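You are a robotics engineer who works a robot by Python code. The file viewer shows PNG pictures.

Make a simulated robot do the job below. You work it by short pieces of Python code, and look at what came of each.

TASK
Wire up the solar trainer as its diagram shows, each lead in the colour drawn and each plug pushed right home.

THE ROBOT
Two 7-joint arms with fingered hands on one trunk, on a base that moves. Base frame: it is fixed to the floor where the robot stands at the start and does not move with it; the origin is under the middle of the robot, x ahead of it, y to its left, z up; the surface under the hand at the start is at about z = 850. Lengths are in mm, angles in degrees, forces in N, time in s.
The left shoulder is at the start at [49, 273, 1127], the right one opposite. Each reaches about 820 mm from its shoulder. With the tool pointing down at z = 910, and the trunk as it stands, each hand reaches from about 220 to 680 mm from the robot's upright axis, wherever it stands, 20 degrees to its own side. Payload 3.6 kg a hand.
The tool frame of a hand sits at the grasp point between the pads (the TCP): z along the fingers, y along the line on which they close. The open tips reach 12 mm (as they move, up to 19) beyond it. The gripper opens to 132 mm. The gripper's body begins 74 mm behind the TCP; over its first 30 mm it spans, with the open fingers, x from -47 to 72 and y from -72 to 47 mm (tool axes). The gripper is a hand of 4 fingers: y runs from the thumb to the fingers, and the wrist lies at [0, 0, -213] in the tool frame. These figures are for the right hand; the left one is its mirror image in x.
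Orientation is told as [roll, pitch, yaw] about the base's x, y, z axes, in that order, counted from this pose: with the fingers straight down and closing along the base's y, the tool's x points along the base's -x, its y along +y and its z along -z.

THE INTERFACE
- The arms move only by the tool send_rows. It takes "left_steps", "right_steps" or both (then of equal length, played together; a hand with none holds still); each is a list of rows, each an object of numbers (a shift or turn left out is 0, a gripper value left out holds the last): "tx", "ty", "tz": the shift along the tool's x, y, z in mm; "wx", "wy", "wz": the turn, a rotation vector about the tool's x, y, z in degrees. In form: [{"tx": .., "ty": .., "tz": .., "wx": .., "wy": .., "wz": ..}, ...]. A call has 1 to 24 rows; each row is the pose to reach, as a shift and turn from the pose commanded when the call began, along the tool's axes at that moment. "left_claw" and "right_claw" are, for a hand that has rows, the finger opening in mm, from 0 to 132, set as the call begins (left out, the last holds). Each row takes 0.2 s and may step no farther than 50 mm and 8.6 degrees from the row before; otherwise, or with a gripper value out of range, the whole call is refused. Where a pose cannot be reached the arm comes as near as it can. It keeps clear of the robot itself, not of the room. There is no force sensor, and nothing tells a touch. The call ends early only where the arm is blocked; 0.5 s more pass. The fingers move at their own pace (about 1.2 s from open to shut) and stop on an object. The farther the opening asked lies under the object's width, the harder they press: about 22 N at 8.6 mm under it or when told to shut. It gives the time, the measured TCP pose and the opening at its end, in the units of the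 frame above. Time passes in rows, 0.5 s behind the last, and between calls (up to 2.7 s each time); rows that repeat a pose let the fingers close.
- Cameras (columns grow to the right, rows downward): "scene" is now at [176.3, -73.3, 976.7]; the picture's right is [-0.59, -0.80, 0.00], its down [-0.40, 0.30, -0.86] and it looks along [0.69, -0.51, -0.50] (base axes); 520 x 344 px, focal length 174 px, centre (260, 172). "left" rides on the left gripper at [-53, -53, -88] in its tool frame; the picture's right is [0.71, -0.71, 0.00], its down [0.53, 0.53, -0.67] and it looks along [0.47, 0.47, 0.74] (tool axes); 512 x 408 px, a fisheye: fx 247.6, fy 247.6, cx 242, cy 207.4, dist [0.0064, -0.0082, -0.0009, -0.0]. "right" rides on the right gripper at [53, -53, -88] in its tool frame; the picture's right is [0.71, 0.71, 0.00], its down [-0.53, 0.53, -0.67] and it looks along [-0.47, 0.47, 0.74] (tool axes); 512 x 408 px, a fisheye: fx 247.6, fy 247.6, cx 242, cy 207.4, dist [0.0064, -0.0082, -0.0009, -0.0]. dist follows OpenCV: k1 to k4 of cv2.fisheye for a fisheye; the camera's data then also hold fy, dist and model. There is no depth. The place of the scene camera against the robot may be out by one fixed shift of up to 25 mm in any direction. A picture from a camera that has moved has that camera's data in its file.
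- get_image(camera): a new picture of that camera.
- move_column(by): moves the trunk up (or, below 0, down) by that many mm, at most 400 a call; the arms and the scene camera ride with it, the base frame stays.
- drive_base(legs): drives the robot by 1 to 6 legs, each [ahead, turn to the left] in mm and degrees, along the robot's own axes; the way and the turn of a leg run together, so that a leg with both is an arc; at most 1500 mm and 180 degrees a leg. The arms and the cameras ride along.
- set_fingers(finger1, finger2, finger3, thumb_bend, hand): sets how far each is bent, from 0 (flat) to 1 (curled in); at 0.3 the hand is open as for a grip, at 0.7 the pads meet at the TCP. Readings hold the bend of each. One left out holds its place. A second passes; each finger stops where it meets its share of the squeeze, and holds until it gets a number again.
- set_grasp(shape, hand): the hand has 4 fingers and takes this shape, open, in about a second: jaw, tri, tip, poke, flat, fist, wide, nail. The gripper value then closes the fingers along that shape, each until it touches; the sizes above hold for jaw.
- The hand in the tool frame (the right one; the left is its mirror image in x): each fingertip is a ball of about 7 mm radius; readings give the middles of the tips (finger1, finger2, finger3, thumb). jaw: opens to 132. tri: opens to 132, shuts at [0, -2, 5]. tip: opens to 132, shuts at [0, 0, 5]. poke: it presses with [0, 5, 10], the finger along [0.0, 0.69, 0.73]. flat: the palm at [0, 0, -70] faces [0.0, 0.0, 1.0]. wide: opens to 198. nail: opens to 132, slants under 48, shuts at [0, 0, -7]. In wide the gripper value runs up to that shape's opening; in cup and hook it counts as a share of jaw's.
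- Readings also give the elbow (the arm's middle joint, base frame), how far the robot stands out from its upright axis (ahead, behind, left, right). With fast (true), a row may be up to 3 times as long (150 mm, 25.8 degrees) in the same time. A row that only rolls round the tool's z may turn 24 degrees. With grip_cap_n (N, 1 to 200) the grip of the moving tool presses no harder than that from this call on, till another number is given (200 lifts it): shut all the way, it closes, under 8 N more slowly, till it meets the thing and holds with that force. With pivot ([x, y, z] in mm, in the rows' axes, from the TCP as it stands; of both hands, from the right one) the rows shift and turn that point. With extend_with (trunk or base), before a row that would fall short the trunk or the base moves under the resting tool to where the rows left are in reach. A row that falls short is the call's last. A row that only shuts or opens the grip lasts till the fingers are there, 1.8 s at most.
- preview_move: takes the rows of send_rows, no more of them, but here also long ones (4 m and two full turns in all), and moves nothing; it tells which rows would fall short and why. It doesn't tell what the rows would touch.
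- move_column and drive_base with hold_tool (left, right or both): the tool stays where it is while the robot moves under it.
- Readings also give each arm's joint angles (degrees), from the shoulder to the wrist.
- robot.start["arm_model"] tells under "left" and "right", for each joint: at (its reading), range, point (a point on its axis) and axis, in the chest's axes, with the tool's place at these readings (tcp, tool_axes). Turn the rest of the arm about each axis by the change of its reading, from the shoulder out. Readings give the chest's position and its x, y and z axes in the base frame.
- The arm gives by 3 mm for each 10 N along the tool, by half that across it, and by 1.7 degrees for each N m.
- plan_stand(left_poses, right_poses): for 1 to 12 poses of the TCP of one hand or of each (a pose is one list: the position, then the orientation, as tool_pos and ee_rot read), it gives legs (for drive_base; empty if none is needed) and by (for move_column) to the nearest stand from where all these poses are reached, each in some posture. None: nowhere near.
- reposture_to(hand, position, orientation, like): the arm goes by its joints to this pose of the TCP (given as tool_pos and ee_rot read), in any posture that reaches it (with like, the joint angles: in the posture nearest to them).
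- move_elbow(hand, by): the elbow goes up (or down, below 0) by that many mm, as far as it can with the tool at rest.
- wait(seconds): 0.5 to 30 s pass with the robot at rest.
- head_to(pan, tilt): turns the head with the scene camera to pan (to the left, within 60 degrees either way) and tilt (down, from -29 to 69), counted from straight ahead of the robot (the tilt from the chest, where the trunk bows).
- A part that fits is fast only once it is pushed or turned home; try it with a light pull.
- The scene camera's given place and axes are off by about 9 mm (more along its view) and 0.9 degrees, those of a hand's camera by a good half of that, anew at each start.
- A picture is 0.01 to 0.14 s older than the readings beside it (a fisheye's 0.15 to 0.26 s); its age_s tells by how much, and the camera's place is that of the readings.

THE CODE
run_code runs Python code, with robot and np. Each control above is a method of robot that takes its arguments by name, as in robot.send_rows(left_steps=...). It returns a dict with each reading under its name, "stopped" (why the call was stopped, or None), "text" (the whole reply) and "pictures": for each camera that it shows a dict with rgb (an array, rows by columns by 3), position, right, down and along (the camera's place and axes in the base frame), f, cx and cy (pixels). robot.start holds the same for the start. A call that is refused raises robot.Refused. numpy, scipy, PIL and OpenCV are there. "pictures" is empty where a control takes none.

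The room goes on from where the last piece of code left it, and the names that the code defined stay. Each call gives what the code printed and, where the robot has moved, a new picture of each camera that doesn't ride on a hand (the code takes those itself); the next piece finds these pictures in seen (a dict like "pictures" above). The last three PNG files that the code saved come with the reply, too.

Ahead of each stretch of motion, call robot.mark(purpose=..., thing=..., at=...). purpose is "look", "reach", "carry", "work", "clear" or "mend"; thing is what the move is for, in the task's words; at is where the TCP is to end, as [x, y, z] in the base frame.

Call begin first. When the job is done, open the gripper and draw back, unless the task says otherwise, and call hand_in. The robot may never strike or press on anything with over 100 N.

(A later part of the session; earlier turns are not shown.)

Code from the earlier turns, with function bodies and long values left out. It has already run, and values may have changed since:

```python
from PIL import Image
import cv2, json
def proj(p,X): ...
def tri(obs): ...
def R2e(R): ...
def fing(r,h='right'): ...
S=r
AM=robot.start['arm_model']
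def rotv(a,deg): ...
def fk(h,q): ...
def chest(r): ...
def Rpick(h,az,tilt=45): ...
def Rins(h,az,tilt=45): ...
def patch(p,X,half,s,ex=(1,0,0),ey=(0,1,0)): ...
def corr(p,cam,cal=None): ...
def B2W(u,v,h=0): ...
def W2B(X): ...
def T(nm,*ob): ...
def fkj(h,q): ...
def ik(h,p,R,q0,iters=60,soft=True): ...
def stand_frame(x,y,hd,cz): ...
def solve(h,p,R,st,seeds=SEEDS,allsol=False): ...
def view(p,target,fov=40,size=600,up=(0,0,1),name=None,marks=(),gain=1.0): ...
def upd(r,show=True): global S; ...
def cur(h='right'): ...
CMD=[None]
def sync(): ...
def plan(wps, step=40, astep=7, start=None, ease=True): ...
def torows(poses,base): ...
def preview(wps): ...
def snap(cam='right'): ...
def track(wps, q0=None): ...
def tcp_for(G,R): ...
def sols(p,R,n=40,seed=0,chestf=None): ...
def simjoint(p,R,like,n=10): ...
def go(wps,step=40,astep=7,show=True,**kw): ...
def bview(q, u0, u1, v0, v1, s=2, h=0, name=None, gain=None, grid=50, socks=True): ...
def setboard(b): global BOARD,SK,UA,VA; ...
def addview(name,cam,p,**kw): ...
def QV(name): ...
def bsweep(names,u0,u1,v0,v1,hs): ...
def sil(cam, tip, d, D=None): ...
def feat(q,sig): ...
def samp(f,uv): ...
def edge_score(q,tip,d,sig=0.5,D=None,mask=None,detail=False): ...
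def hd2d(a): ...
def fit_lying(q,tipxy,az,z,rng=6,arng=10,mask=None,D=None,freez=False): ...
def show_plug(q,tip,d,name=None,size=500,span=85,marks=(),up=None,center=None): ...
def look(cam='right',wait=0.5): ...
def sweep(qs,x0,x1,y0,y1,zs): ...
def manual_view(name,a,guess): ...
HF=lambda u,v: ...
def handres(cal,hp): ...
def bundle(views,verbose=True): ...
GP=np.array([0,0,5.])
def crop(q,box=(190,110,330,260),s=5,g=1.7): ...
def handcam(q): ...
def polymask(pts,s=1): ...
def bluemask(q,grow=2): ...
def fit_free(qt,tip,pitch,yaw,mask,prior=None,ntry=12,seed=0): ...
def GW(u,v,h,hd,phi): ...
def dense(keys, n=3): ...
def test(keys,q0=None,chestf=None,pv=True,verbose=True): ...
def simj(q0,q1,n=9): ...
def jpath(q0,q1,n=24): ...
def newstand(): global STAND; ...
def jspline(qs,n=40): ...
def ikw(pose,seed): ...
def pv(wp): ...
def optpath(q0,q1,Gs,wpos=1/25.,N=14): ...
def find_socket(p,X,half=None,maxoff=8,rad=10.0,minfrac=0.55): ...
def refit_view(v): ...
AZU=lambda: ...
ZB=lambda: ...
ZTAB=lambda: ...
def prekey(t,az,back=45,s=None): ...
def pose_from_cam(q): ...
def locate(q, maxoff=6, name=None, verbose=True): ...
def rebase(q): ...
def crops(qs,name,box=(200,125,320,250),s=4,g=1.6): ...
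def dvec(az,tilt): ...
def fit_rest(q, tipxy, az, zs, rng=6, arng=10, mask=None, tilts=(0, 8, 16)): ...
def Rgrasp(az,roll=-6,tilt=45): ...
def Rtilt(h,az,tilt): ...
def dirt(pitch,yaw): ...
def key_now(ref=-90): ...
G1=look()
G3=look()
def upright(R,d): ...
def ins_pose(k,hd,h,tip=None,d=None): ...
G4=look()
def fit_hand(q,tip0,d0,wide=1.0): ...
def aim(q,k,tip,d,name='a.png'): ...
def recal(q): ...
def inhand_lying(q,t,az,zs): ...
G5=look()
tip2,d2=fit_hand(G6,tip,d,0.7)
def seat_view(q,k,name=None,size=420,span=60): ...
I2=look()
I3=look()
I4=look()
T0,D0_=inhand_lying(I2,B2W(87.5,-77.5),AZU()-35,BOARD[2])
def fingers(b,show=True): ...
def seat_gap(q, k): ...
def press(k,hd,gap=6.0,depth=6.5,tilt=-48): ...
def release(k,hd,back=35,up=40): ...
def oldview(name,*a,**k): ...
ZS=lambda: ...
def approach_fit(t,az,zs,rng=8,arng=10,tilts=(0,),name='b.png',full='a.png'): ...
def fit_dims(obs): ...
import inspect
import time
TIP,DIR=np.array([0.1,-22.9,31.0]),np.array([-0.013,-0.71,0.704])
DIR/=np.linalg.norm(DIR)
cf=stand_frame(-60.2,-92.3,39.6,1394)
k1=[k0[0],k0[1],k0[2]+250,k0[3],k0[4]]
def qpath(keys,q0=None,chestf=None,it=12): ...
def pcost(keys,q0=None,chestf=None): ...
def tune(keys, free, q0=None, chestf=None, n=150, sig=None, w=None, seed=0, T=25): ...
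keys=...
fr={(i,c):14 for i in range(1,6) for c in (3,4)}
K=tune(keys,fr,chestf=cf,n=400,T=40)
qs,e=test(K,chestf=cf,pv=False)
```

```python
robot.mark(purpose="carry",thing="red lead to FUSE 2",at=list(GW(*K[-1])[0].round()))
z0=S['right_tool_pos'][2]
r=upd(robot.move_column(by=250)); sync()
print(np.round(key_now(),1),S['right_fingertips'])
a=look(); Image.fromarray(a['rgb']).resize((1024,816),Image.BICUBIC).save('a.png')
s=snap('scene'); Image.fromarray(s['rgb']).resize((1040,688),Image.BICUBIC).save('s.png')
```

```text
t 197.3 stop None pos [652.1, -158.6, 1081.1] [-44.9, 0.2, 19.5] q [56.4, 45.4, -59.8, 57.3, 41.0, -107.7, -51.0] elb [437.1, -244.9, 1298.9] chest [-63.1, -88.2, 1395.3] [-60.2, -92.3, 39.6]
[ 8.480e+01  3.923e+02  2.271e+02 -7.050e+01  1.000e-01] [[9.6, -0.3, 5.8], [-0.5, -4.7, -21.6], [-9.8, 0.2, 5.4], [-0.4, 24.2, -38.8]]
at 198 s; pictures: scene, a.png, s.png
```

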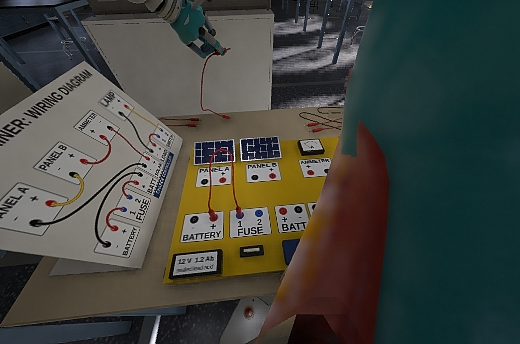

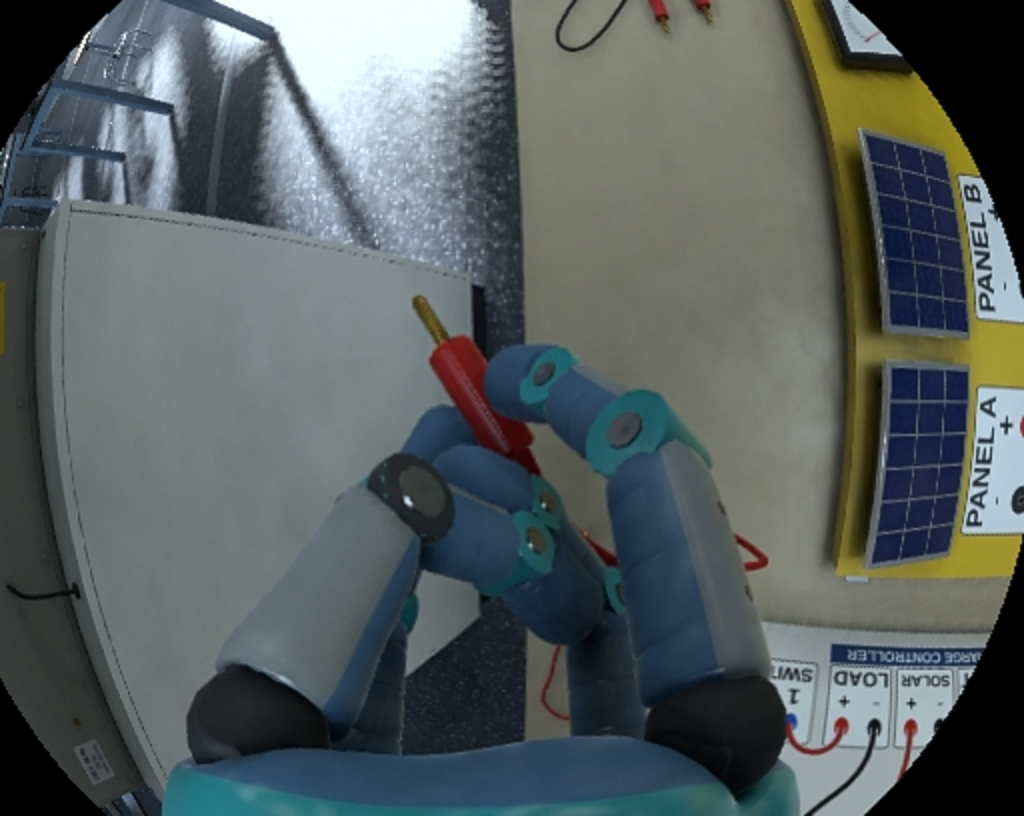

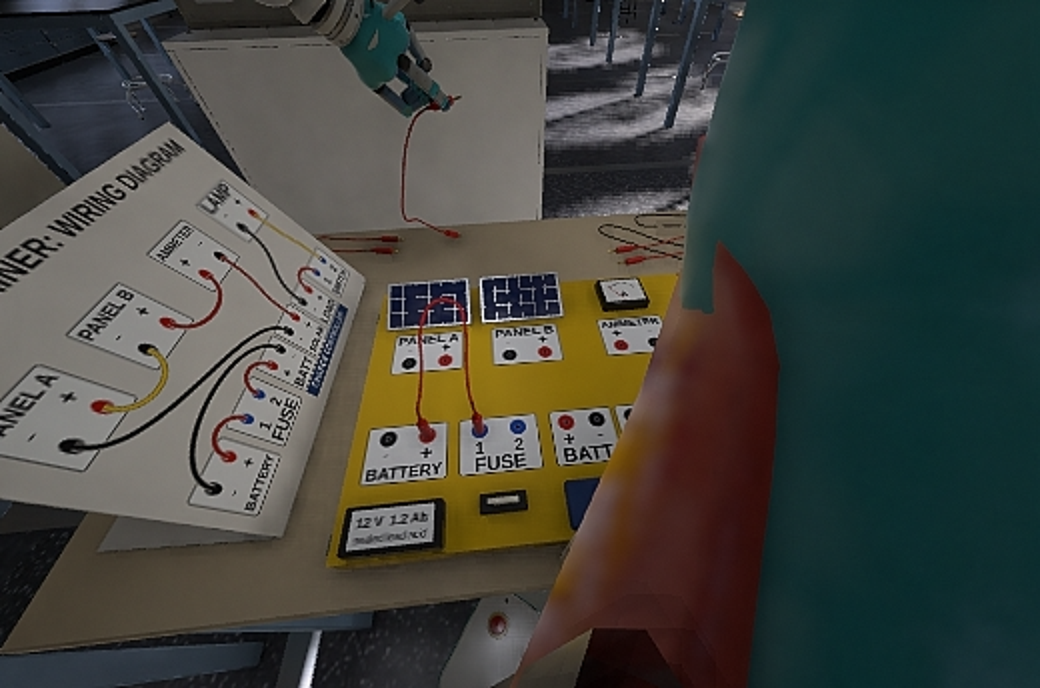

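```python
K[0]=tuple(key_now())
qs,e=test(K)
Ka=K[:3]+[(300,285,420,-93,35)]
go(dense(Ka),step=25,astep=6)
a=look(); s=snap('scene')
Image.fromarray(a['rgb']).resize((1024,816),Image.BICUBIC).save('a.png'); Image.fromarray(s['rgb']).resize((1040,688),Image.BICUBIC).save('s.png')
```

```text
err 0.1 margin [55. 23. 72. 10. 57.  9. 88.] maxstep 17.0 end [-11.  51. -68. 120. -41. -52.  84.] elb [ 245. -494. 1184.]
    every row is in reach
t 201.3 stop None pos [492.9, -341.3, 1273.5] [-9.9, -0.2, -3.2] q [27.9, 125.9, -38.1, 116.5, 112.5, -79.2, -35.7] elb [294.2, -499.7, 1566.5] chest [-63.3, -89.8, 1391.1] [-60.2, -92.3, 39.6]
  meas-cmd [-2.3  1.  -1.9] [ 0.1 -0.2 -0.2]
at 203 s; pictures: scene, a.png, s.png
```

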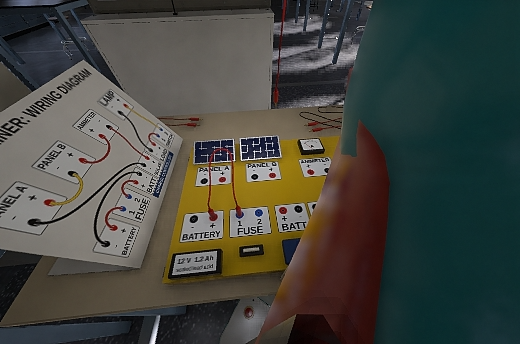

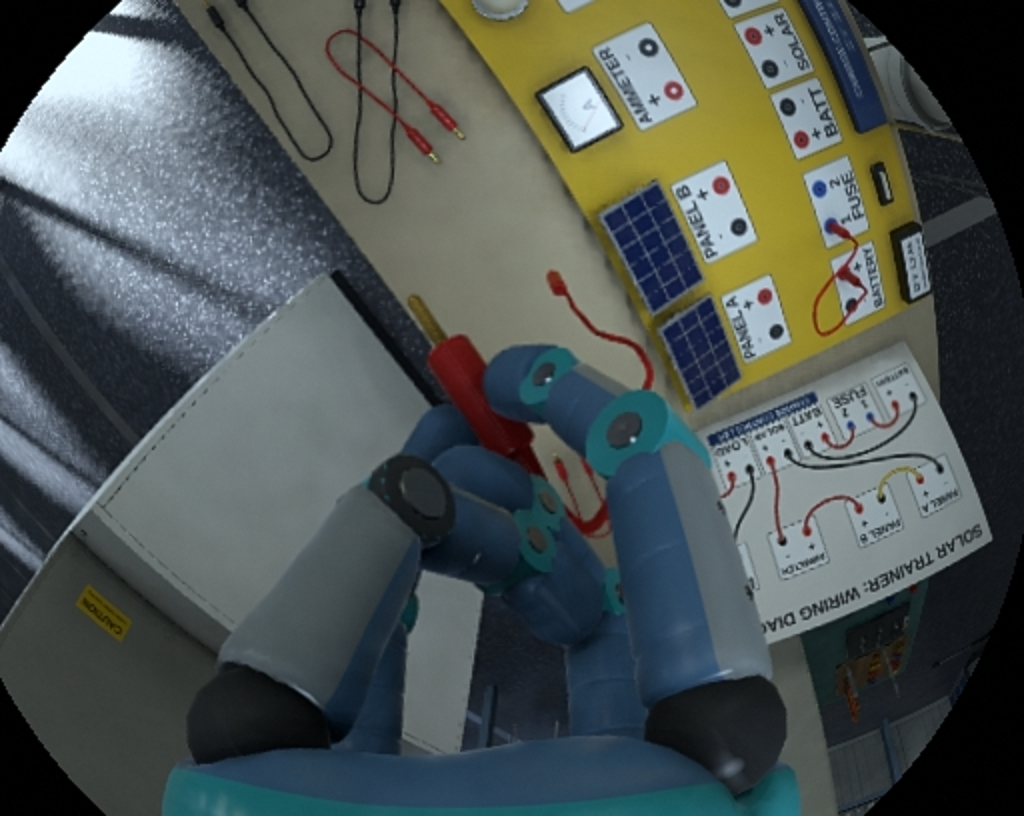

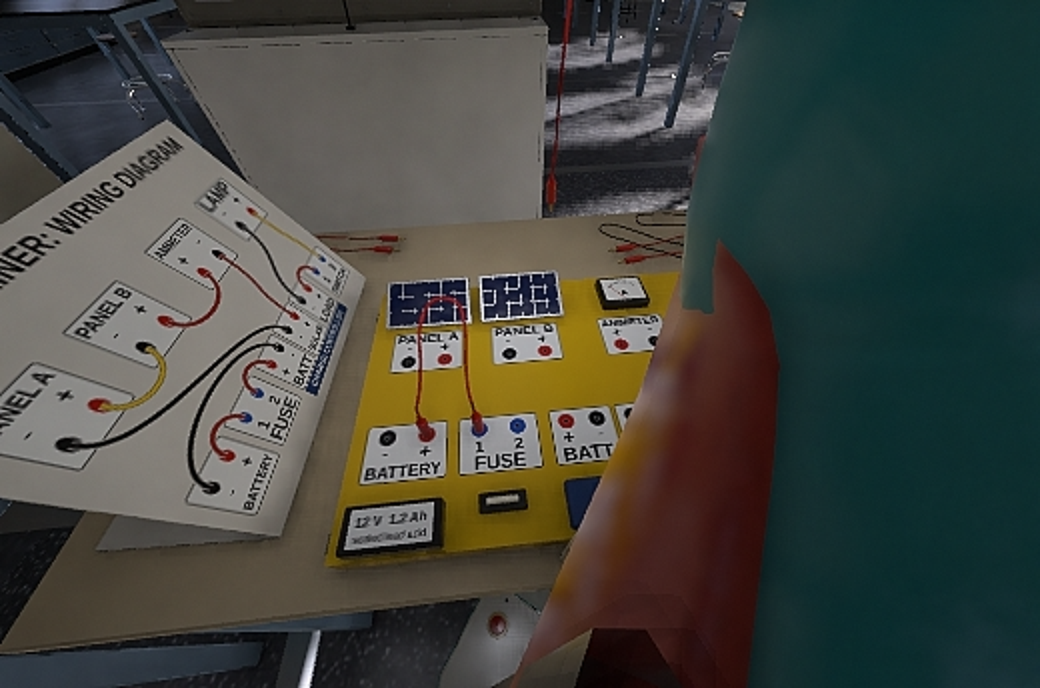

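```python
X=tri([(s,276,95.5),(a,278,141.5)]) if 'obs' in inspect.signature(tri).parameters or len(inspect.signature(tri).parameters)==1 else None
print(X)
try: print(W2B(X[0] if isinstance(X,tuple) else X).round())
except Exception as e: print(e)
print(np.round(key_now(),1))
```

```text
(array([ 522.64493659, -283.17649533,  987.07287939]), [array([-1.2, -0.6]), array([-0.3, -2.3])])
[235. 296. 137.]
[300. 285. 420. -93.  35.]
at 203 s; pictures: none, as the robot has not moved
```

```python
k0=tuple(key_now())
keys=[k0,(335,225,365,-100,33),(350,165,300,-110,25),(300,110,190,-113,30),(210,50,90,-118,58),(160,8,58,-128,88),(154,0,45,-128,90)]
fr={(i,c):14 for i in range(1,5) for c in (3,4)}; fr.update({(i,0):8 for i in (2,3,4)}); fr.update({(3,2):20,(4,2):12,(2,1):8,(3,1):15})
K=tune(keys,fr,n=400,T=40)
qs,e=test(K); print(qs[::2].round())
```

```text
cost 52.8 -> 26.0 in 399
[[ 300.  285.  420.  -93.   35.]
 [ 335.  225.  365. -102.   22.]
 [ 352.  169.  300. -117.   15.]
 [ 299.  120.  185. -121.   25.]
 [ 212.   50.   83. -119.   54.]
 [ 160.    8.   58. -128.   88.]
 [ 154.    0.   45. -128.   90.]]
err 0.1 margin [ 40.  22.  95.   9.  56.  27. 108.] maxstep 12.0 end [-26.  42. -48. 120. -35. -41.  64.] elb [ 162. -515. 1170.]
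    every row is in reach
[[ 24. 125. -37. 123. 108. -81. -26.]
 [ 17. 119. -36. 132. 101. -85.  -3.]
 [ 11. 108. -37. 134.  95. -88.  16.]
 [ 10.  93. -41. 134.  82. -88.  27.]
 [  9.  81. -46. 134.  67. -84.  35.]
 [  4.  71. -50. 134.  44. -76.  41.]
 [ -4.  65. -52. 134.  22. -66.  45.]
 [-14.  59. -51. 133.  -0. -57.  53.]
 [-23.  49. -49. 127. -24. -48.  60.]]
at 204 s; pictures: scene
```

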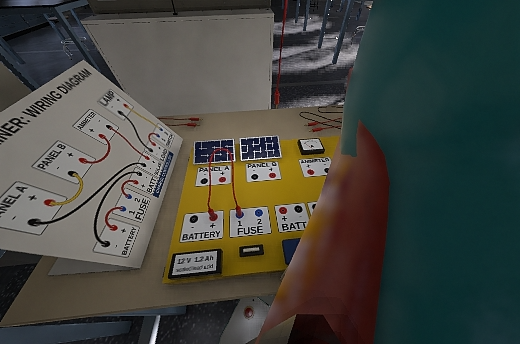

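```python
k='F2'; hd=-128
wp=dense(K[:-1])+[ins_pose(k,hd,13)]
pv(wp)
robot.mark(purpose="carry",thing="red lead to FUSE 2",at=list(wp[-1][0].round()))
go(wp,step=22,astep=6)
a=look(); s=snap('scene'); q=locate(a,name='f2a')
tip,d=fit_hand(a,TIP,DIR); Xs=aim(q,k,tip,d,'b.png')
Image.fromarray(a['rgb']).resize((1024,816),Image.BICUBIC).save('a.png'); Image.fromarray(s['rgb']).resize((1040,688),Image.BICUBIC).save('s.png')
```

```text
preview 20 rows: every row is in reach
t 211.2 stop None pos [252.9, -132.3, 900.6] [45.5, 0.9, -38.0] q [-26.2, 43.1, -48.5, 120.2, -36.5, -40.5, 65.8] elb [162.1, -516.6, 1175.6] chest [-63.5, -88.7, 1394.2] [-60.2, -92.3, 39.6]
  meas-cmd [-0.1  2.7 -0.9] [ 0.3 -0.  -0. ]
located by 6 sockets: shift [-1.2 -0.7 -0.6] rot [-0.08  0.05 -0.01] rms 0.3
in hand: tip [  1.5 -23.   31.2] moved [ 1.4 -0.1  0.2] pitch -0.1 yaw 1.7 score 25.0
pin - hole [-1.65  3.88 11.42] lean [-1.1  1.5]
at 212 s; pictures: scene, b.png, a.png, s.png
```

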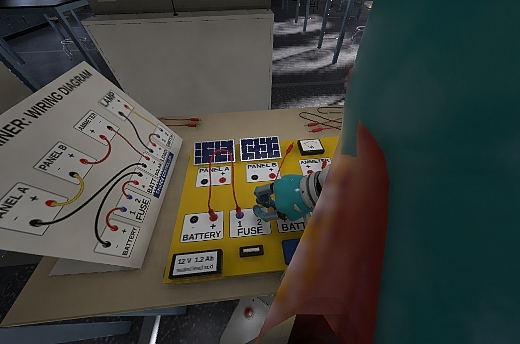

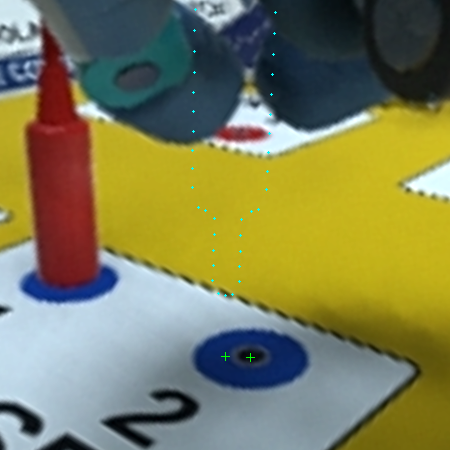

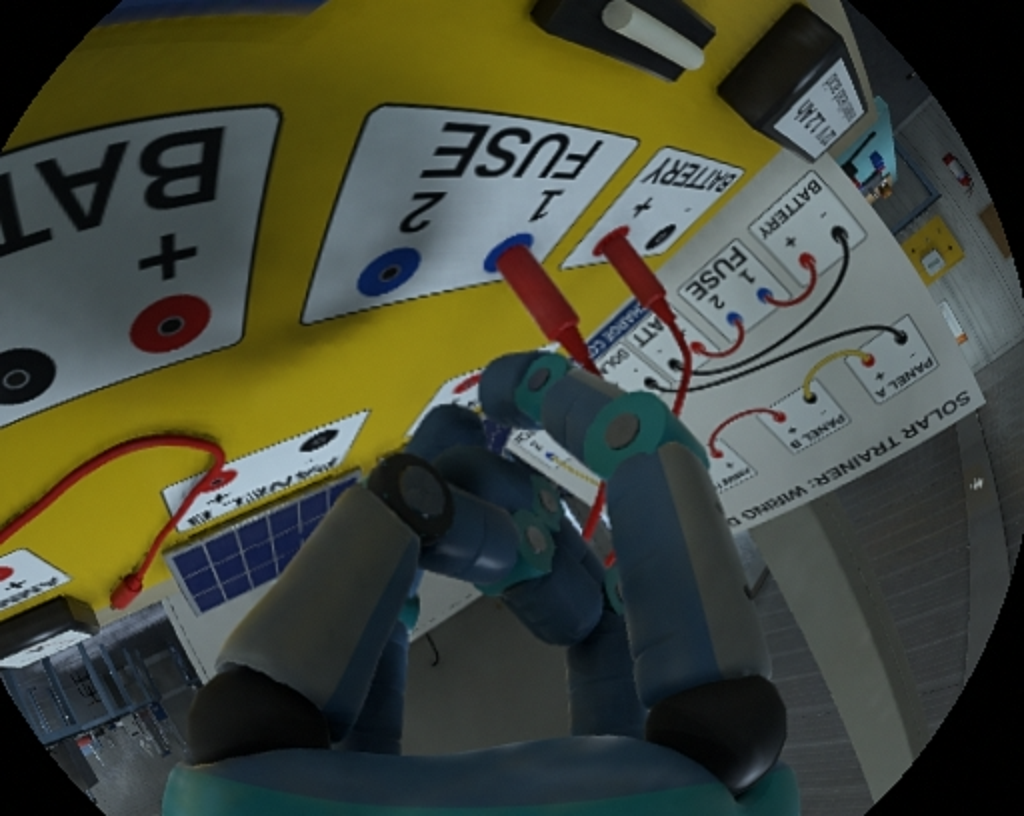

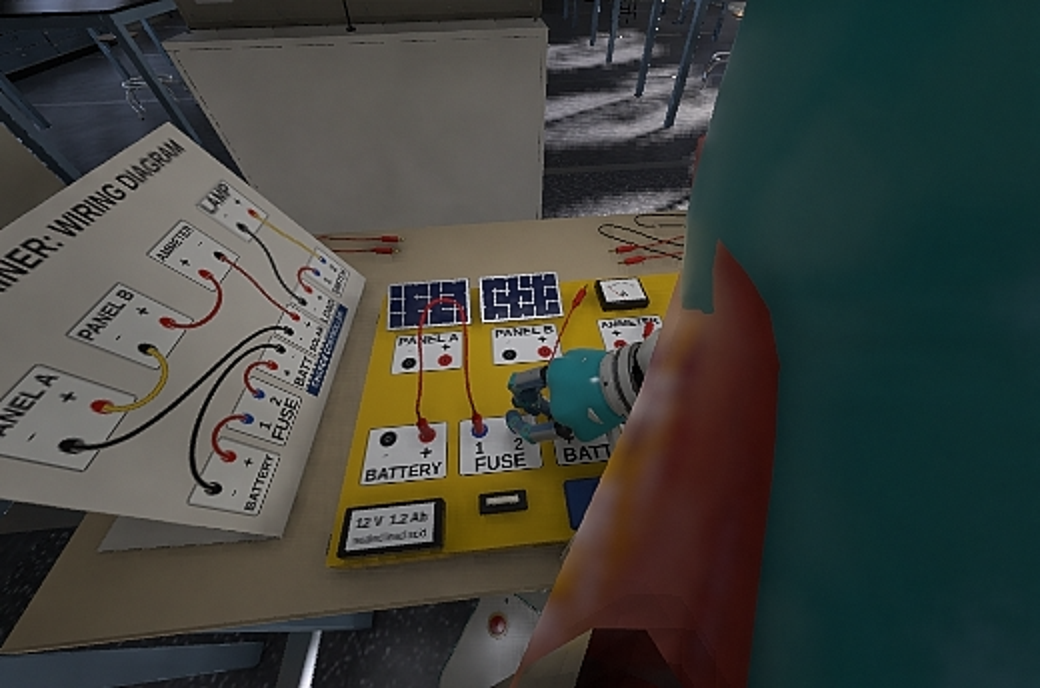

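```python
names=['B4','B5','B6','B7','C1','C2','C3','D1','D2','E1','E2','F0','F1','F2','G1','G3','G4','H1','H2','H3','H4','I0','I1','I2']
tiles=[]
for n in names:
    p_=globals()[n]; im=p_['rgb'][125:265,175:315]; g=min(2.5,235/max(np.percentile(im.max(2),97),1))
    im=cv2.resize(np.clip(im*float(g),0,255).astype(np.uint8),None,fx=1.5,fy=1.5,interpolation=cv2.INTER_CUBIC); cv2.putText(im,n,(3,14),0,0.5,(255,255,255),1); tiles.append(im)
Image.fromarray(np.vstack([np.hstack(tiles[i:i+6]) for i in range(0,24,6)])).save('a.png')
print(T0,D0_,tip2,d2)
```

```text
[-12.23209542 -22.92014753  33.70043034] [-0.30136429 -0.6718171   0.67663975] [ -5.31710445 -22.33732454  32.69987306] [-0.13922446 -0.72064775  0.67917845]
at 212 s; pictures: a.png
```

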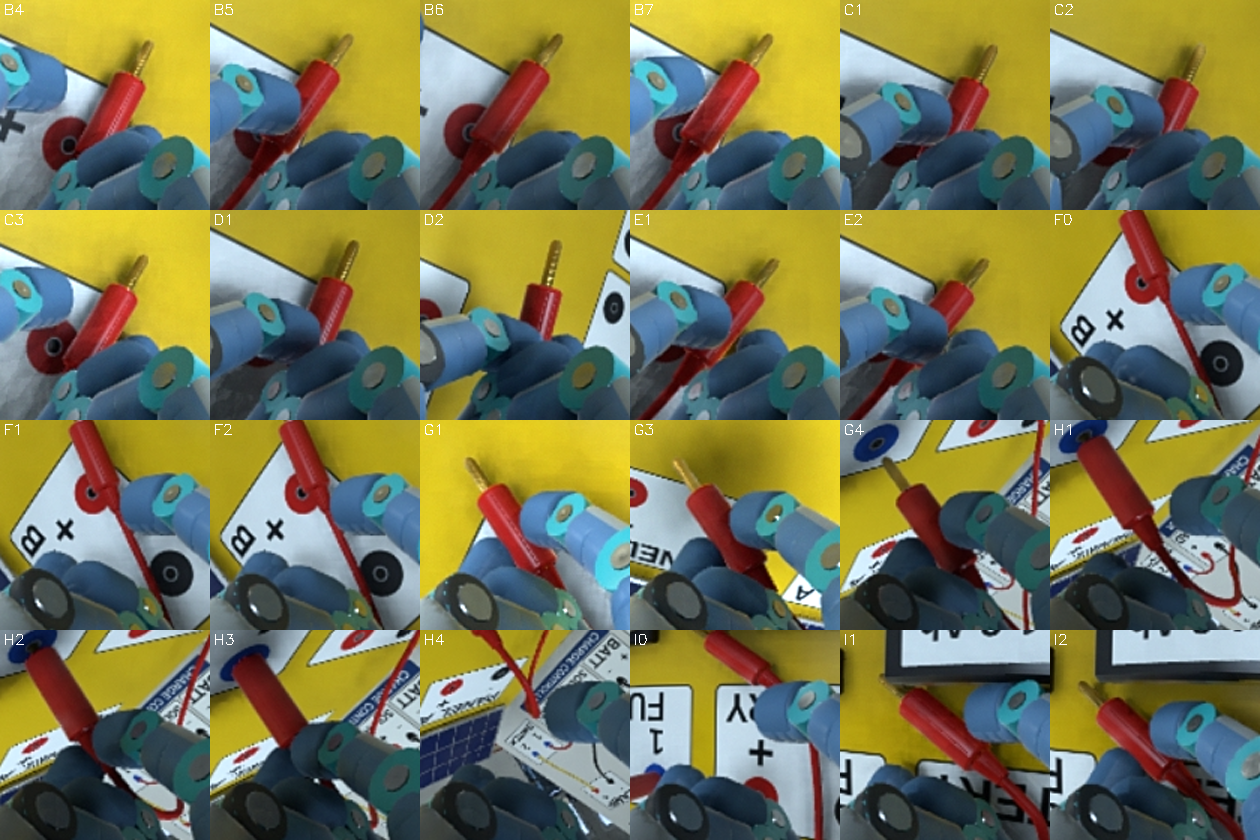

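```python
l=snap('left'); s=snap('scene')
ims=[bview(x,100,480,-40,280,s=1.6,h=5) for x in (l,s)]
Image.fromarray(np.hstack(ims)).save('a.png')
bview(q,100,480,-40,280,s=1.6,h=5,name='b.png'); Image.fromarray(l['rgb']).save('s.png')
```

```text
at 212 s; pictures: a.png, b.png, s.png
```

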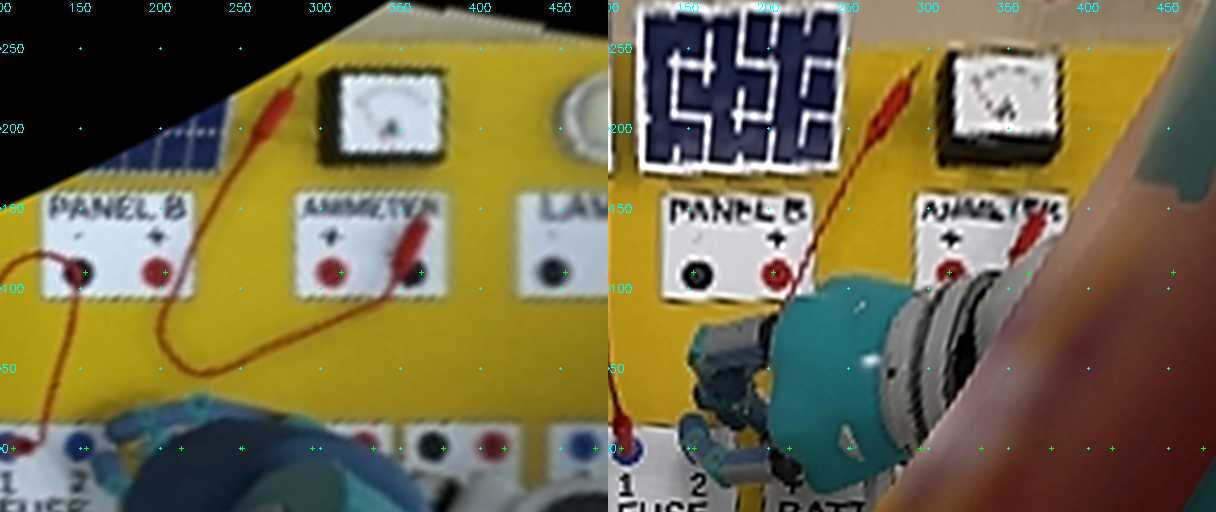

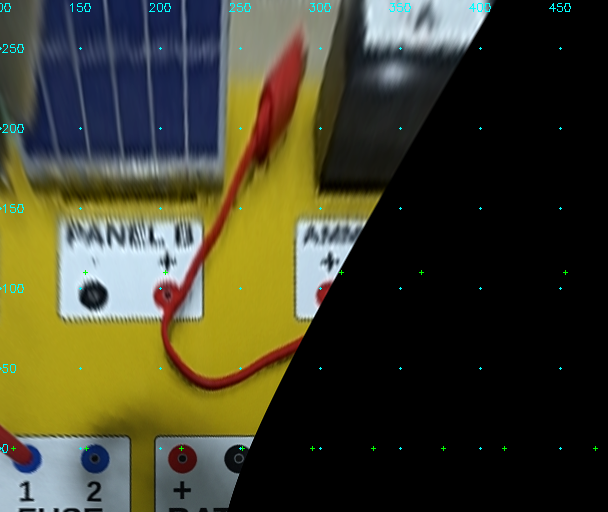

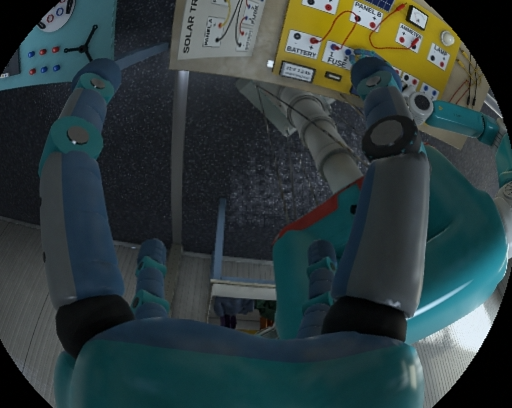

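```python
rebase(q)
t=B2W(373,157,5.7); az=AZU()+66
k0=tuple(key_now()); k1=tuple(prekey(t,az,45,35)); print(np.round(k0),np.round(k1))
keys=[k0,(190,15,70,-120,70),(260,55,75,-85,30),k1]
fr={(i,c):14 for i in (1,2) for c in (3,4)}
K=tune(keys,fr,n=120)
qs,e=test(K); print(qs[::3].round())
```

```text
[ 154.   -2.   46. -128.   91.] [346.  96.  39. -39.   0.]
cost 18.3 -> 18.2 in 119
[[ 154.   -2.   46. -128.   91.]
 [ 190.   15.   70. -118.   67.]
 [ 260.   55.   75.  -83.   31.]
 [ 346.   96.   39.  -39.    0.]]
err 0.1 margin [ 44.  71.  33.  11. 125.  10. 112.] maxstep 12.0 end [  30.   51. -114.  118.   15. -105.    6.] elb [ 377. -371. 1213.]
    every row is in reach
[[ -22.   48.  -51.  125.  -24.  -48.   60.]
 [  -9.   61.  -55.  133.    7.  -61.   47.]
 [   4.   66.  -60.  133.   29.  -69.   33.]
 [  13.   65.  -66.  130.   38.  -81.   18.]
 [  20.   63.  -78.  128.   37.  -92.   10.]
 [  30.   58.  -98.  125.   29.  -98.    8.]
 [  30.   51. -114.  118.   15. -105.    6.]]
at 212 s; pictures: scene
```

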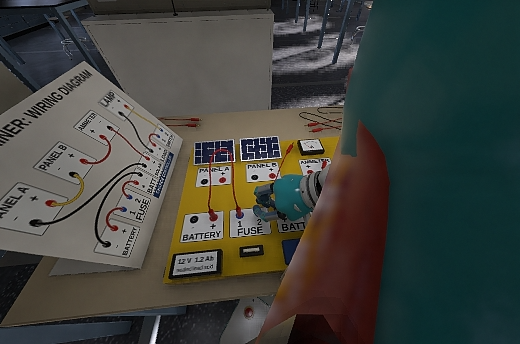

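```python
robot.mark(purpose="mend",thing="fallen plug of the red lead",at=list(GW(*K[-1])[0].round()))
fingers(0.63)
go(dense(K),step=30,astep=7.5)
t,az,tl=approach_fit(t,az,BOARD[2],tilts=(0,8))
```

```text
tips [17.1, -1.2, 4.7] [-17.6, -0.1, 4.9]
t 217.0 stop None pos [297.6, -338.3, 893.5] [-44.9, 0.0, 51.1] q [18.4, 55.0, -99.0, 119.2, 7.1, -107.2, -5.3] elb [350.1, -419.5, 1204.5] chest [-63.6, -88.7, 1393.8] [-60.2, -92.3, 39.6]
  meas-cmd [-0.3 -0.7  0.8] [ 0.1  0.1 -0.3]
located by 3 sockets: shift [ 0.1 -0.1 -0.8] rot [ 0.04 -0.03  0.04] rms 0.05
  fit by tilt [(0, np.float64(74.9)), (8, np.float64(74.4))]
plug tip [373.4 153.    5.7] heading 54.5 tilt 0
at 217 s; pictures: scene, b.png
```

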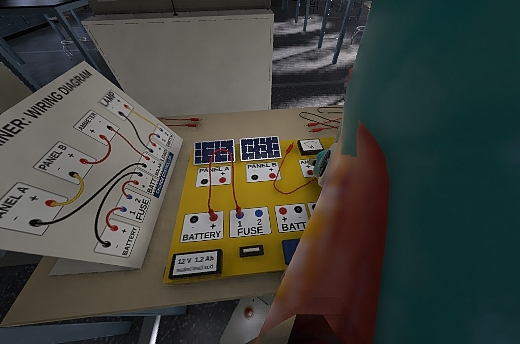

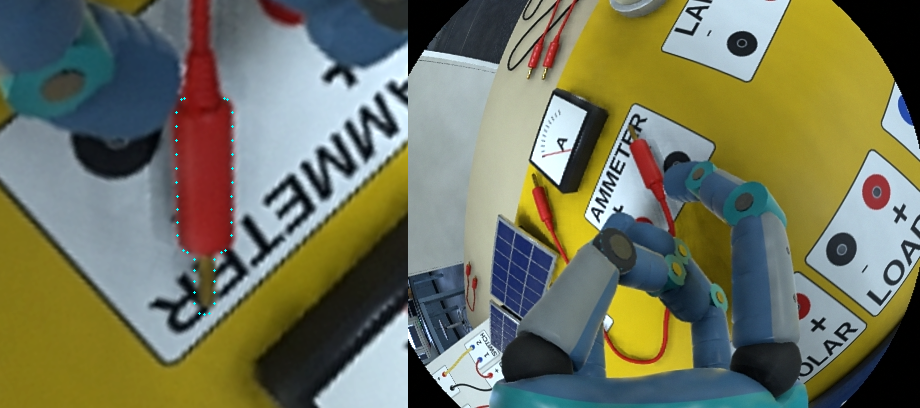

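```python
def pick(t,az,zs,s=35,gz=9.0,b=0.697,thing='plug',purpose='reach',tilt=45):
    R=Rpick('right',az,tilt); G=t-s*hd2d(az); G[2]=zs+gz
    wp=[(tcp_for(G+[0,0,8],R)-6*R[:,2],R),(tcp_for(G,R),R)]
    assert pv(wp) if False else True
    robot.mark(purpose=purpose,thing=thing,at=list(tcp_for(G,R).round()))
    go(wp,step=15)
    fingers(b)
    a=look(); tip,d=inhand_lying(a,t,az,zs)
    v=tip-GP; o=v-(v@d)*d; print('  along',round(v@d,1),'offset x',o[0].round(1),'delta',round(o@np.array([0,.707,.707]),1))
    im=a['rgb'][115:275,160:320]; g=min(2.5,235/max(np.percentile(im.max(2),97),1))
    Image.fromarray(cv2.resize(np.clip(im*float(g),0,255).astype(np.uint8),None,fx=4,fy=4,interpolation=cv2.INTER_CUBIC)).save('b.png')
    return tip,d,a
TIP,DIR,a=pick(t,az,BOARD[2],thing='fallen plug of the red lead',purpose='mend'); GRIPS=[a]
```

```text
t 218.9 stop None pos [323.6, -351.1, 864.1] [-45.3, 0.1, 40.0] q [17.3, 54.6, -92.2, 109.3, 15.2, -100.1, -3.4] elb [345.1, -418.7, 1203.5] chest [-63.7, -88.7, 1393.8] [-60.2, -92.3, 39.6]
  meas-cmd [-0.6  0.3  1.1] [-0.3 -0.1  0.1]
  tips [11.3, 0.3, 7.2] [-9.3, 0.1, 6.2]
  fit by tilt [(0, np.float64(55.6))]
tip in tool [ -6.1 -24.   35.4] dir [-0.161 -0.694  0.702] G over surface 10.0
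  along 39.0 offset x 0.1 delta 4.3
at 221 s; pictures: scene, b.png
```

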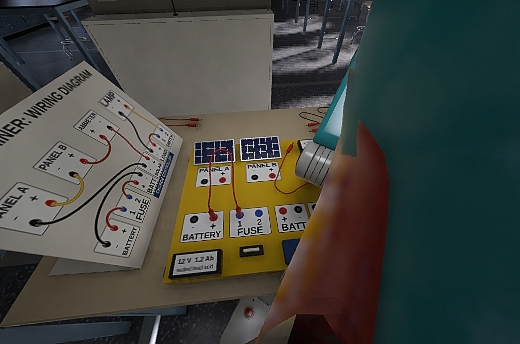

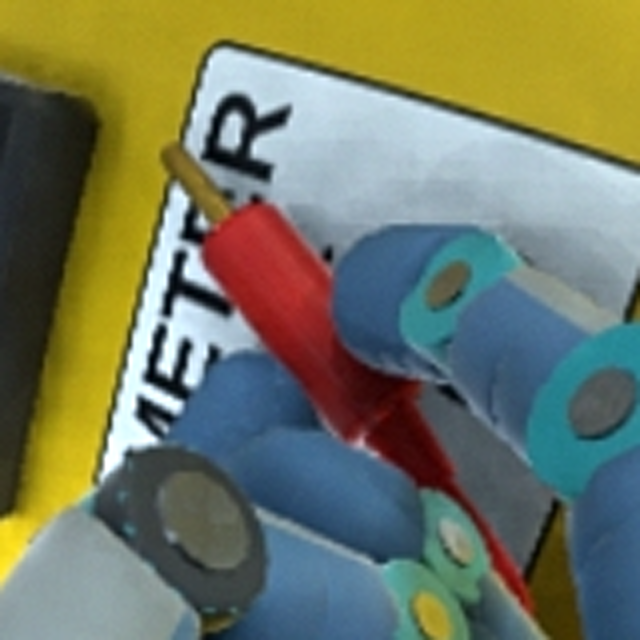

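```python
rebase(locate(recal(a),verbose=False))
k='F2'; hd=-128
k0=tuple(key_now())
keys=[k0,(345,116,60,-55,5),(285,82,115,-82,30),(208,36,110,-110,62),(160,5,66,-126,88),(154,0,50,-128,90)]
K=tune(keys,{(i,c):10 for i in (2,3) for c in (3,4)},n=80)
wp=dense(K[:-1])+[ins_pose(k,hd,12)]
qs,e=test(K,pv=False)
robot.mark(purpose="carry",thing="red lead to FUSE 2",at=list(wp[-1][0].round()))
go(wp,step=24,astep=7)
def check(k,tip,d,name=None,wide=1.0):
    a=look(); q=locate(a,name=name); tip,d=fit_hand(a,tip,d,wide); Xs=aim(q,k,tip,d,'b.png'); print('  tips',S['right_fingertips'][0],S['right_fingertips'][2])
    g=min(2.0,235/max(np.percentile(a['rgb'].max(2),97),1)); im=np.array(Image.open('b.png').resize((408,408)))
    Image.fromarray(np.hstack([im,np.clip(a['rgb']*float(g),0,255).astype(np.uint8)])).save('b.png')
    return a,q,tip,d,Xs
a,q,tip,d,Xs=check(k,TIP,DIR); GRIPS.append(a)
```

```text
cost 38.3 -> 28.0 in 79
[[ 354.  124.   10.  -50.   -0.]
 [ 345.  116.   60.  -55.    5.]
 [ 285.   82.  115.  -86.   27.]
 [ 208.   36.  110. -106.   40.]
 [ 160.    5.   66. -126.   88.]
 [ 154.    0.   50. -128.   90.]]
err 0.0 margin [ 53.  72.  56.   6. 115.  14.  91.] maxstep 13.0 end [-13.  51. -65. 121. -40. -52.  81.] elb [ 238. -499. 1184.]
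t 225.5 stop None pos [250.1, -135.7, 903.0] [44.5, 9.3, -38.1] q [-20.7, 51.0, -54.3, 121.0, -35.2, -37.3, 79.9] elb [210.6, -519.7, 1194.2] chest [-63.5, -90.4, 1393.4] [-60.2, -92.3, 39.6]
  meas-cmd [-1.9  0.9 -1.9] [-0.1  0.1 -0. ]
located by 6 sockets: shift [-1.2 -0.5 -0.2] rot [-0.01  0.03  0.02] rms 0.05
in hand: tip [ -5.1 -27.1  34.5] moved [ 1.  -3.1 -0.9] pitch 4.8 yaw 0.1 score 26.3
pin - hole [-5.21  0.46  8.59] lean [-3.1 -3.7]
  tips [7.7, 0.0, 5.2] [-7.9, 0.0, 4.6]
at 226 s; pictures: scene, b.png
```

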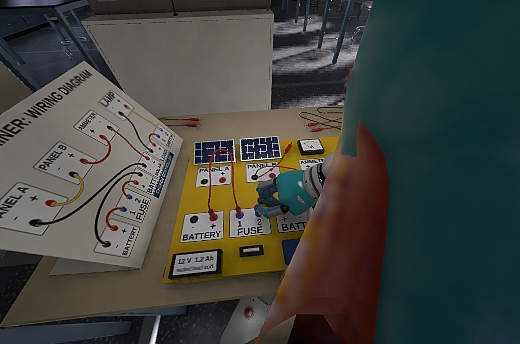

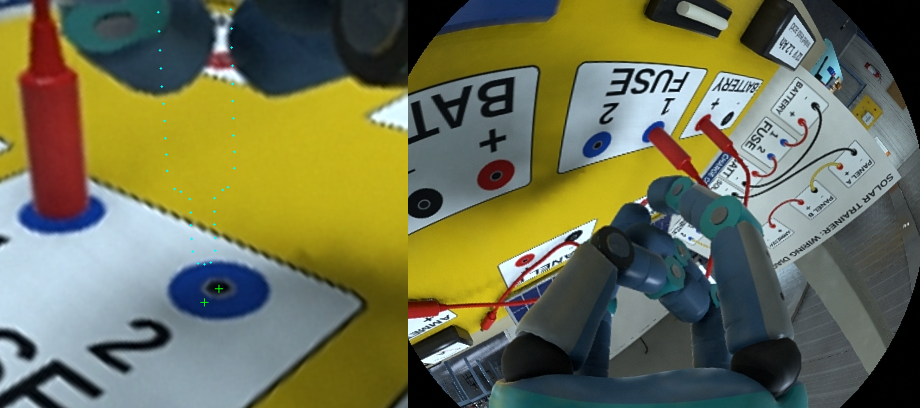

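```python
l=snap('left'); s=snap('scene')
ims=[bview(x,60,440,-40,280,s=1.6,h=5) for x in (l,s)]
Image.fromarray(np.hstack(ims)).save('a.png')
tiles=[]
for n,p_ in [('G1',G1),('G3',G3),('G4',G4),('G5',G5),('I2',I2),('I3',I3),('I4',I4),('last',GRIPS[0])]:
    im=p_['rgb'][125:245,180:300]; g=min(3.5,235/max(np.percentile(im.max(2),90),1))
    im=cv2.resize(np.clip(im*float(g),0,255).astype(np.uint8),None,fx=2.6,fy=2.6,interpolation=cv2.INTER_CUBIC); cv2.putText(im,n,(3,14),0,0.5,(0,0,0),1); tiles.append(im)
Image.fromarray(np.vstack([np.hstack(tiles[i:i+4]) for i in range(0,8,4)])).save('b.png')
```

```text
at 226 s; pictures: a.png, b.png
```

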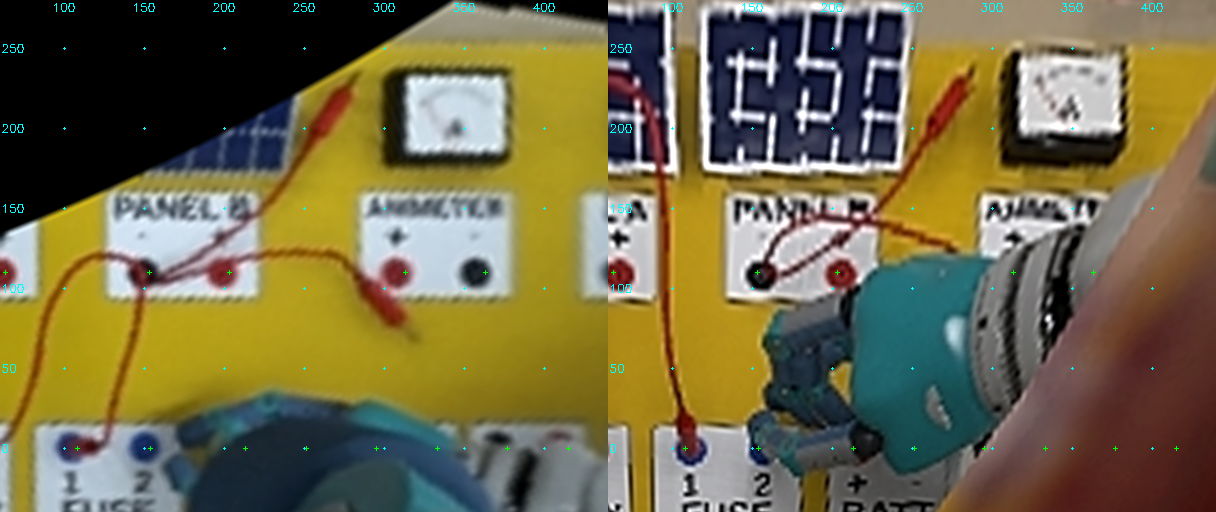

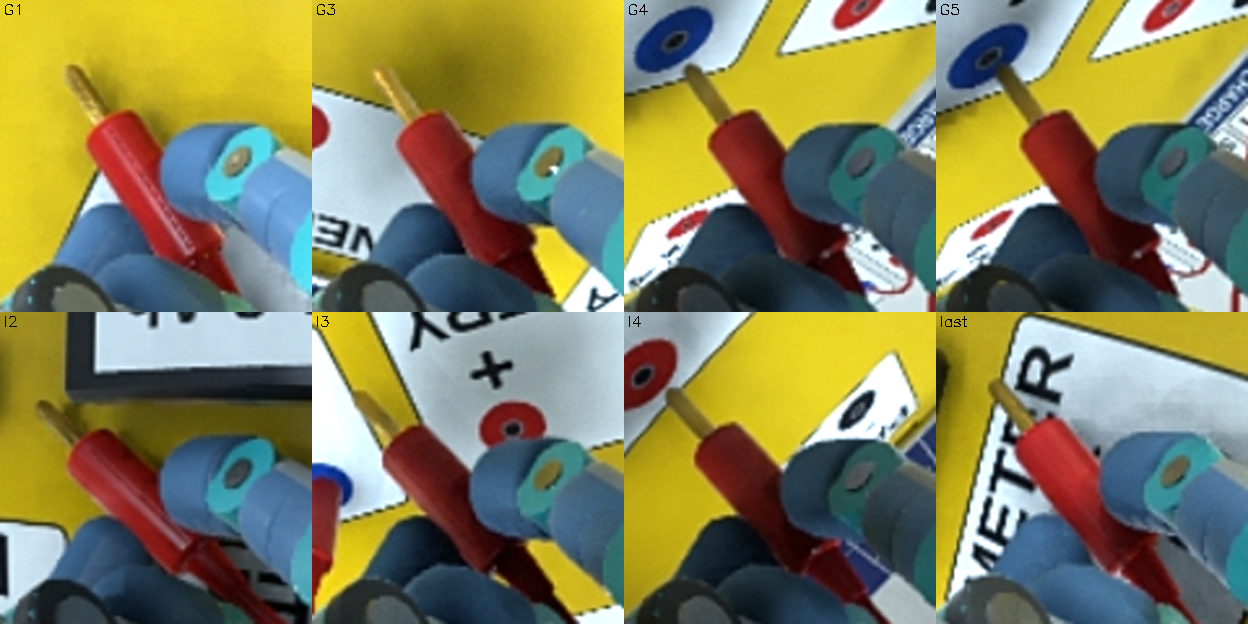

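```python
rebase(q)
t=B2W(323,68,5.7); az=AZU()-47
k0=tuple(key_now()); k1=tuple(prekey(t,az,45,33)); print(np.round(k0),np.round(k1))
keys=[k0,(180,25,75,-130,70),(235,85,80,-142,30),k1]
K=tune(keys,{(i,c):14 for i in (1,2) for c in (3,4)},n=120)
qs,e=test(K); print(qs[::3].round())
```

```text
[ 157.   -4.   49. -128.   90.] [ 279.  115.   39. -152.    0.]
cost 17.1 -> 17.1 in 119
[[ 157.   -4.   49. -128.   90.]
 [ 180.   25.   75. -130.   69.]
 [ 235.   85.   80. -140.   30.]
 [ 279.  115.   39. -152.    0.]]
err 0.0 margin [ 51.  75.  85.  10.  75.  26. 103.] maxstep 12.0 end [ 22.  58. -62.  82.  89. -89.  33.] elb [ 377. -406. 1230.]
    every row is in reach
[[-15.  52. -59. 127. -26. -54.  69.]
 [ -3.  60. -57. 134.   9. -69.  61.]
 [  6.  64. -53. 128.  41. -76.  56.]
 [ 13.  65. -52. 115.  65. -83.  48.]
 [ 19.  60. -58.  92.  83. -88.  37.]]
at 226 s; pictures: scene
```

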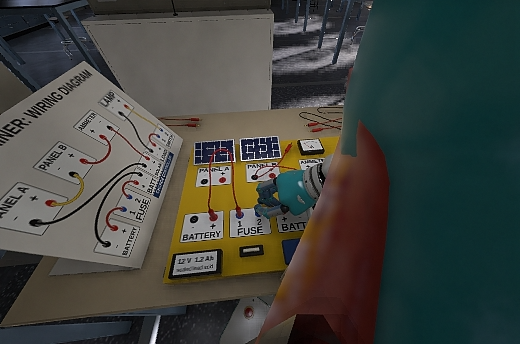

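```python
robot.mark(purpose="mend",thing="fallen plug of the red lead",at=list(GW(*K[-1])[0].round()))
fingers(0.63)
go(dense(K),step=30,astep=7.5)
t,az,tl=approach_fit(t,az,BOARD[2],tilts=(0,8))
```

```text
tips [17.7, -0.5, 4.6] [-17.0, 0.6, 4.6]
t 230.2 stop None pos [341.3, -280.2, 894.9] [-45.1, -0.2, -61.5] q [17.3, 55.8, -53.7, 82.0, 83.6, -94.3, 32.3] elb [363.6, -412.5, 1215.5] chest [-62.9, -89.3, 1393.5] [-60.2, -92.3, 39.6]
  meas-cmd [ 1.8 -2.   2.2] [-0.2 -0.   0.1]
located by 14 sockets: shift [-0.3 -0.2  0.7] rot [ 0.02 -0.12 -0.13] rms 0.08
  fit by tilt [(0, np.float64(60.0)), (8, np.float64(58.2))]
plug tip [322.1  66.1   5.7] heading -49.1 tilt 0
at 231 s; pictures: scene, b.png
```

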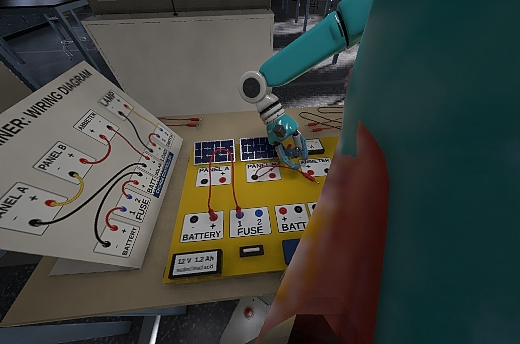

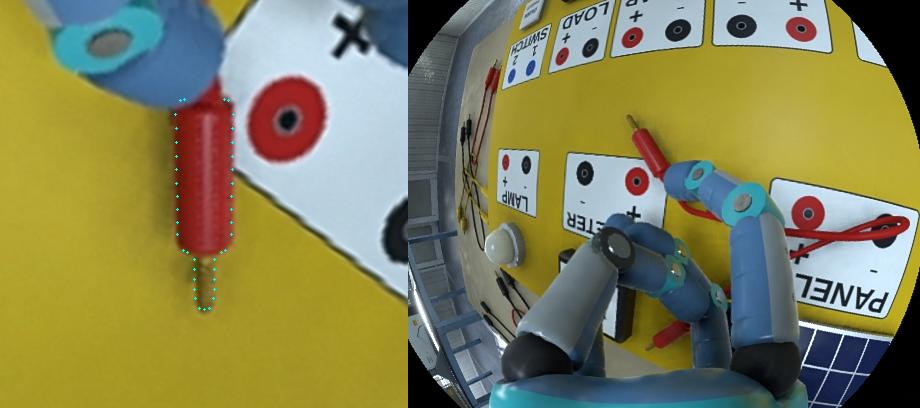

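```python
def down(t,az,zs,s=34,gz=6.8,thing='plug',purpose='reach',tilt=45):
    R=Rpick('right',az,tilt); G=t-s*hd2d(az); G[2]=zs+gz
    robot.mark(purpose=purpose,thing=thing,at=list(tcp_for(G,R).round()))
    go([(tcp_for(G+[0,0,9],R)-6*R[:,2],R),(tcp_for(G,R),R)],step=14,show=False)
    a=look(); tip,d=inhand_lying(a,t,az,zs); report(a,tip,d); return a
def report(a,tip,d,name='b.png'):
    v=tip-GP; o=v-(v@d)*d; f=S['right_fingertips']
    print('  along',round(v@d,1),'offset x',o[0].round(1),'delta',round(o@np.array([0,.707,.707]),1),'tips',f[0],f[2],'half',round((f[0][0]-f[2][0])/2,2))
    im=a['rgb'][125:245,180:300]; g=min(3.5,235/max(np.percentile(im.max(2),90),1))
    im=cv2.resize(np.clip(im*float(g),0,255).astype(np.uint8),None,fx=2.6,fy=2.6,interpolation=cv2.INTER_CUBIC)
    ref=cv2.resize(np.clip(G1['rgb'][125:245,180:300]*1.2,0,255).astype(np.uint8),None,fx=2.6,fy=2.6,interpolation=cv2.INTER_CUBIC)
    Image.fromarray(cv2.resize(np.hstack([im,ref]),None,fx=1.5,fy=1.5,interpolation=cv2.INTER_CUBIC)).save(name)
a=down(t,az,BOARD[2],thing='fallen plug of the red lead',purpose='mend')
```

```text
fit by tilt [(0, np.float64(57.1))]
tip in tool [ -2.6 -24.1  33.2] dir [-0.083 -0.705  0.704] G over surface 8.6
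  along 37.1 offset x 0.5 delta 2.9 tips [17.8, -0.1, 4.8] [-17.1, 0.3, 6.0] half 17.45
at 233 s; pictures: scene, b.png
```

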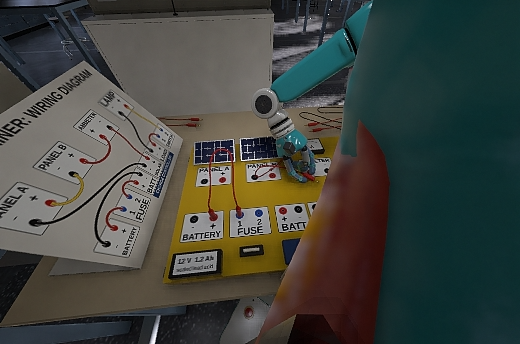

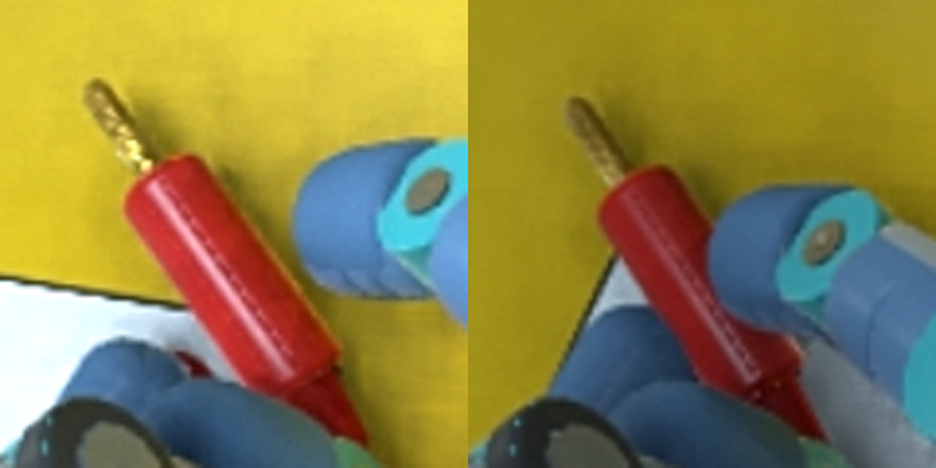

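```python
qt=handcam(a)
print(S['right_tool_pos'],CMD[0][0].round(1),pose_from_cam(locate(a))[0].round(1))
im=a['rgb'][150:400,150:400]; im=cv2.resize(np.clip(im*1.5,0,255).astype(np.uint8),None,fx=4,fy=4,interpolation=cv2.INTER_CUBIC)
for y in range(-40,61,10):
    for z in range(-80,21,10):
        u,v=(proj(qt,np.array([8.,y,z]))-[150,150]+0.5)*4
        cv2.circle(im,(int(u),int(v)),2,(255,255,0),-1)
        if y%20==0 and z%20==0: cv2.putText(im,f'{y},{z}',(int(u)+2,int(v)-2),0,0.4,(255,255,0),1)
Image.fromarray(im).save('a.png')
```

```text
located by 12 sockets: shift [-0.5 -0.3  0.5] rot [ 0.04  0.01 -0.18] rms 0.1
[313.4, -293.6, 861.9] [ 311.4 -292.7  860.8] [ 312.5 -292.2  862.6]
at 233 s; pictures: a.png
```

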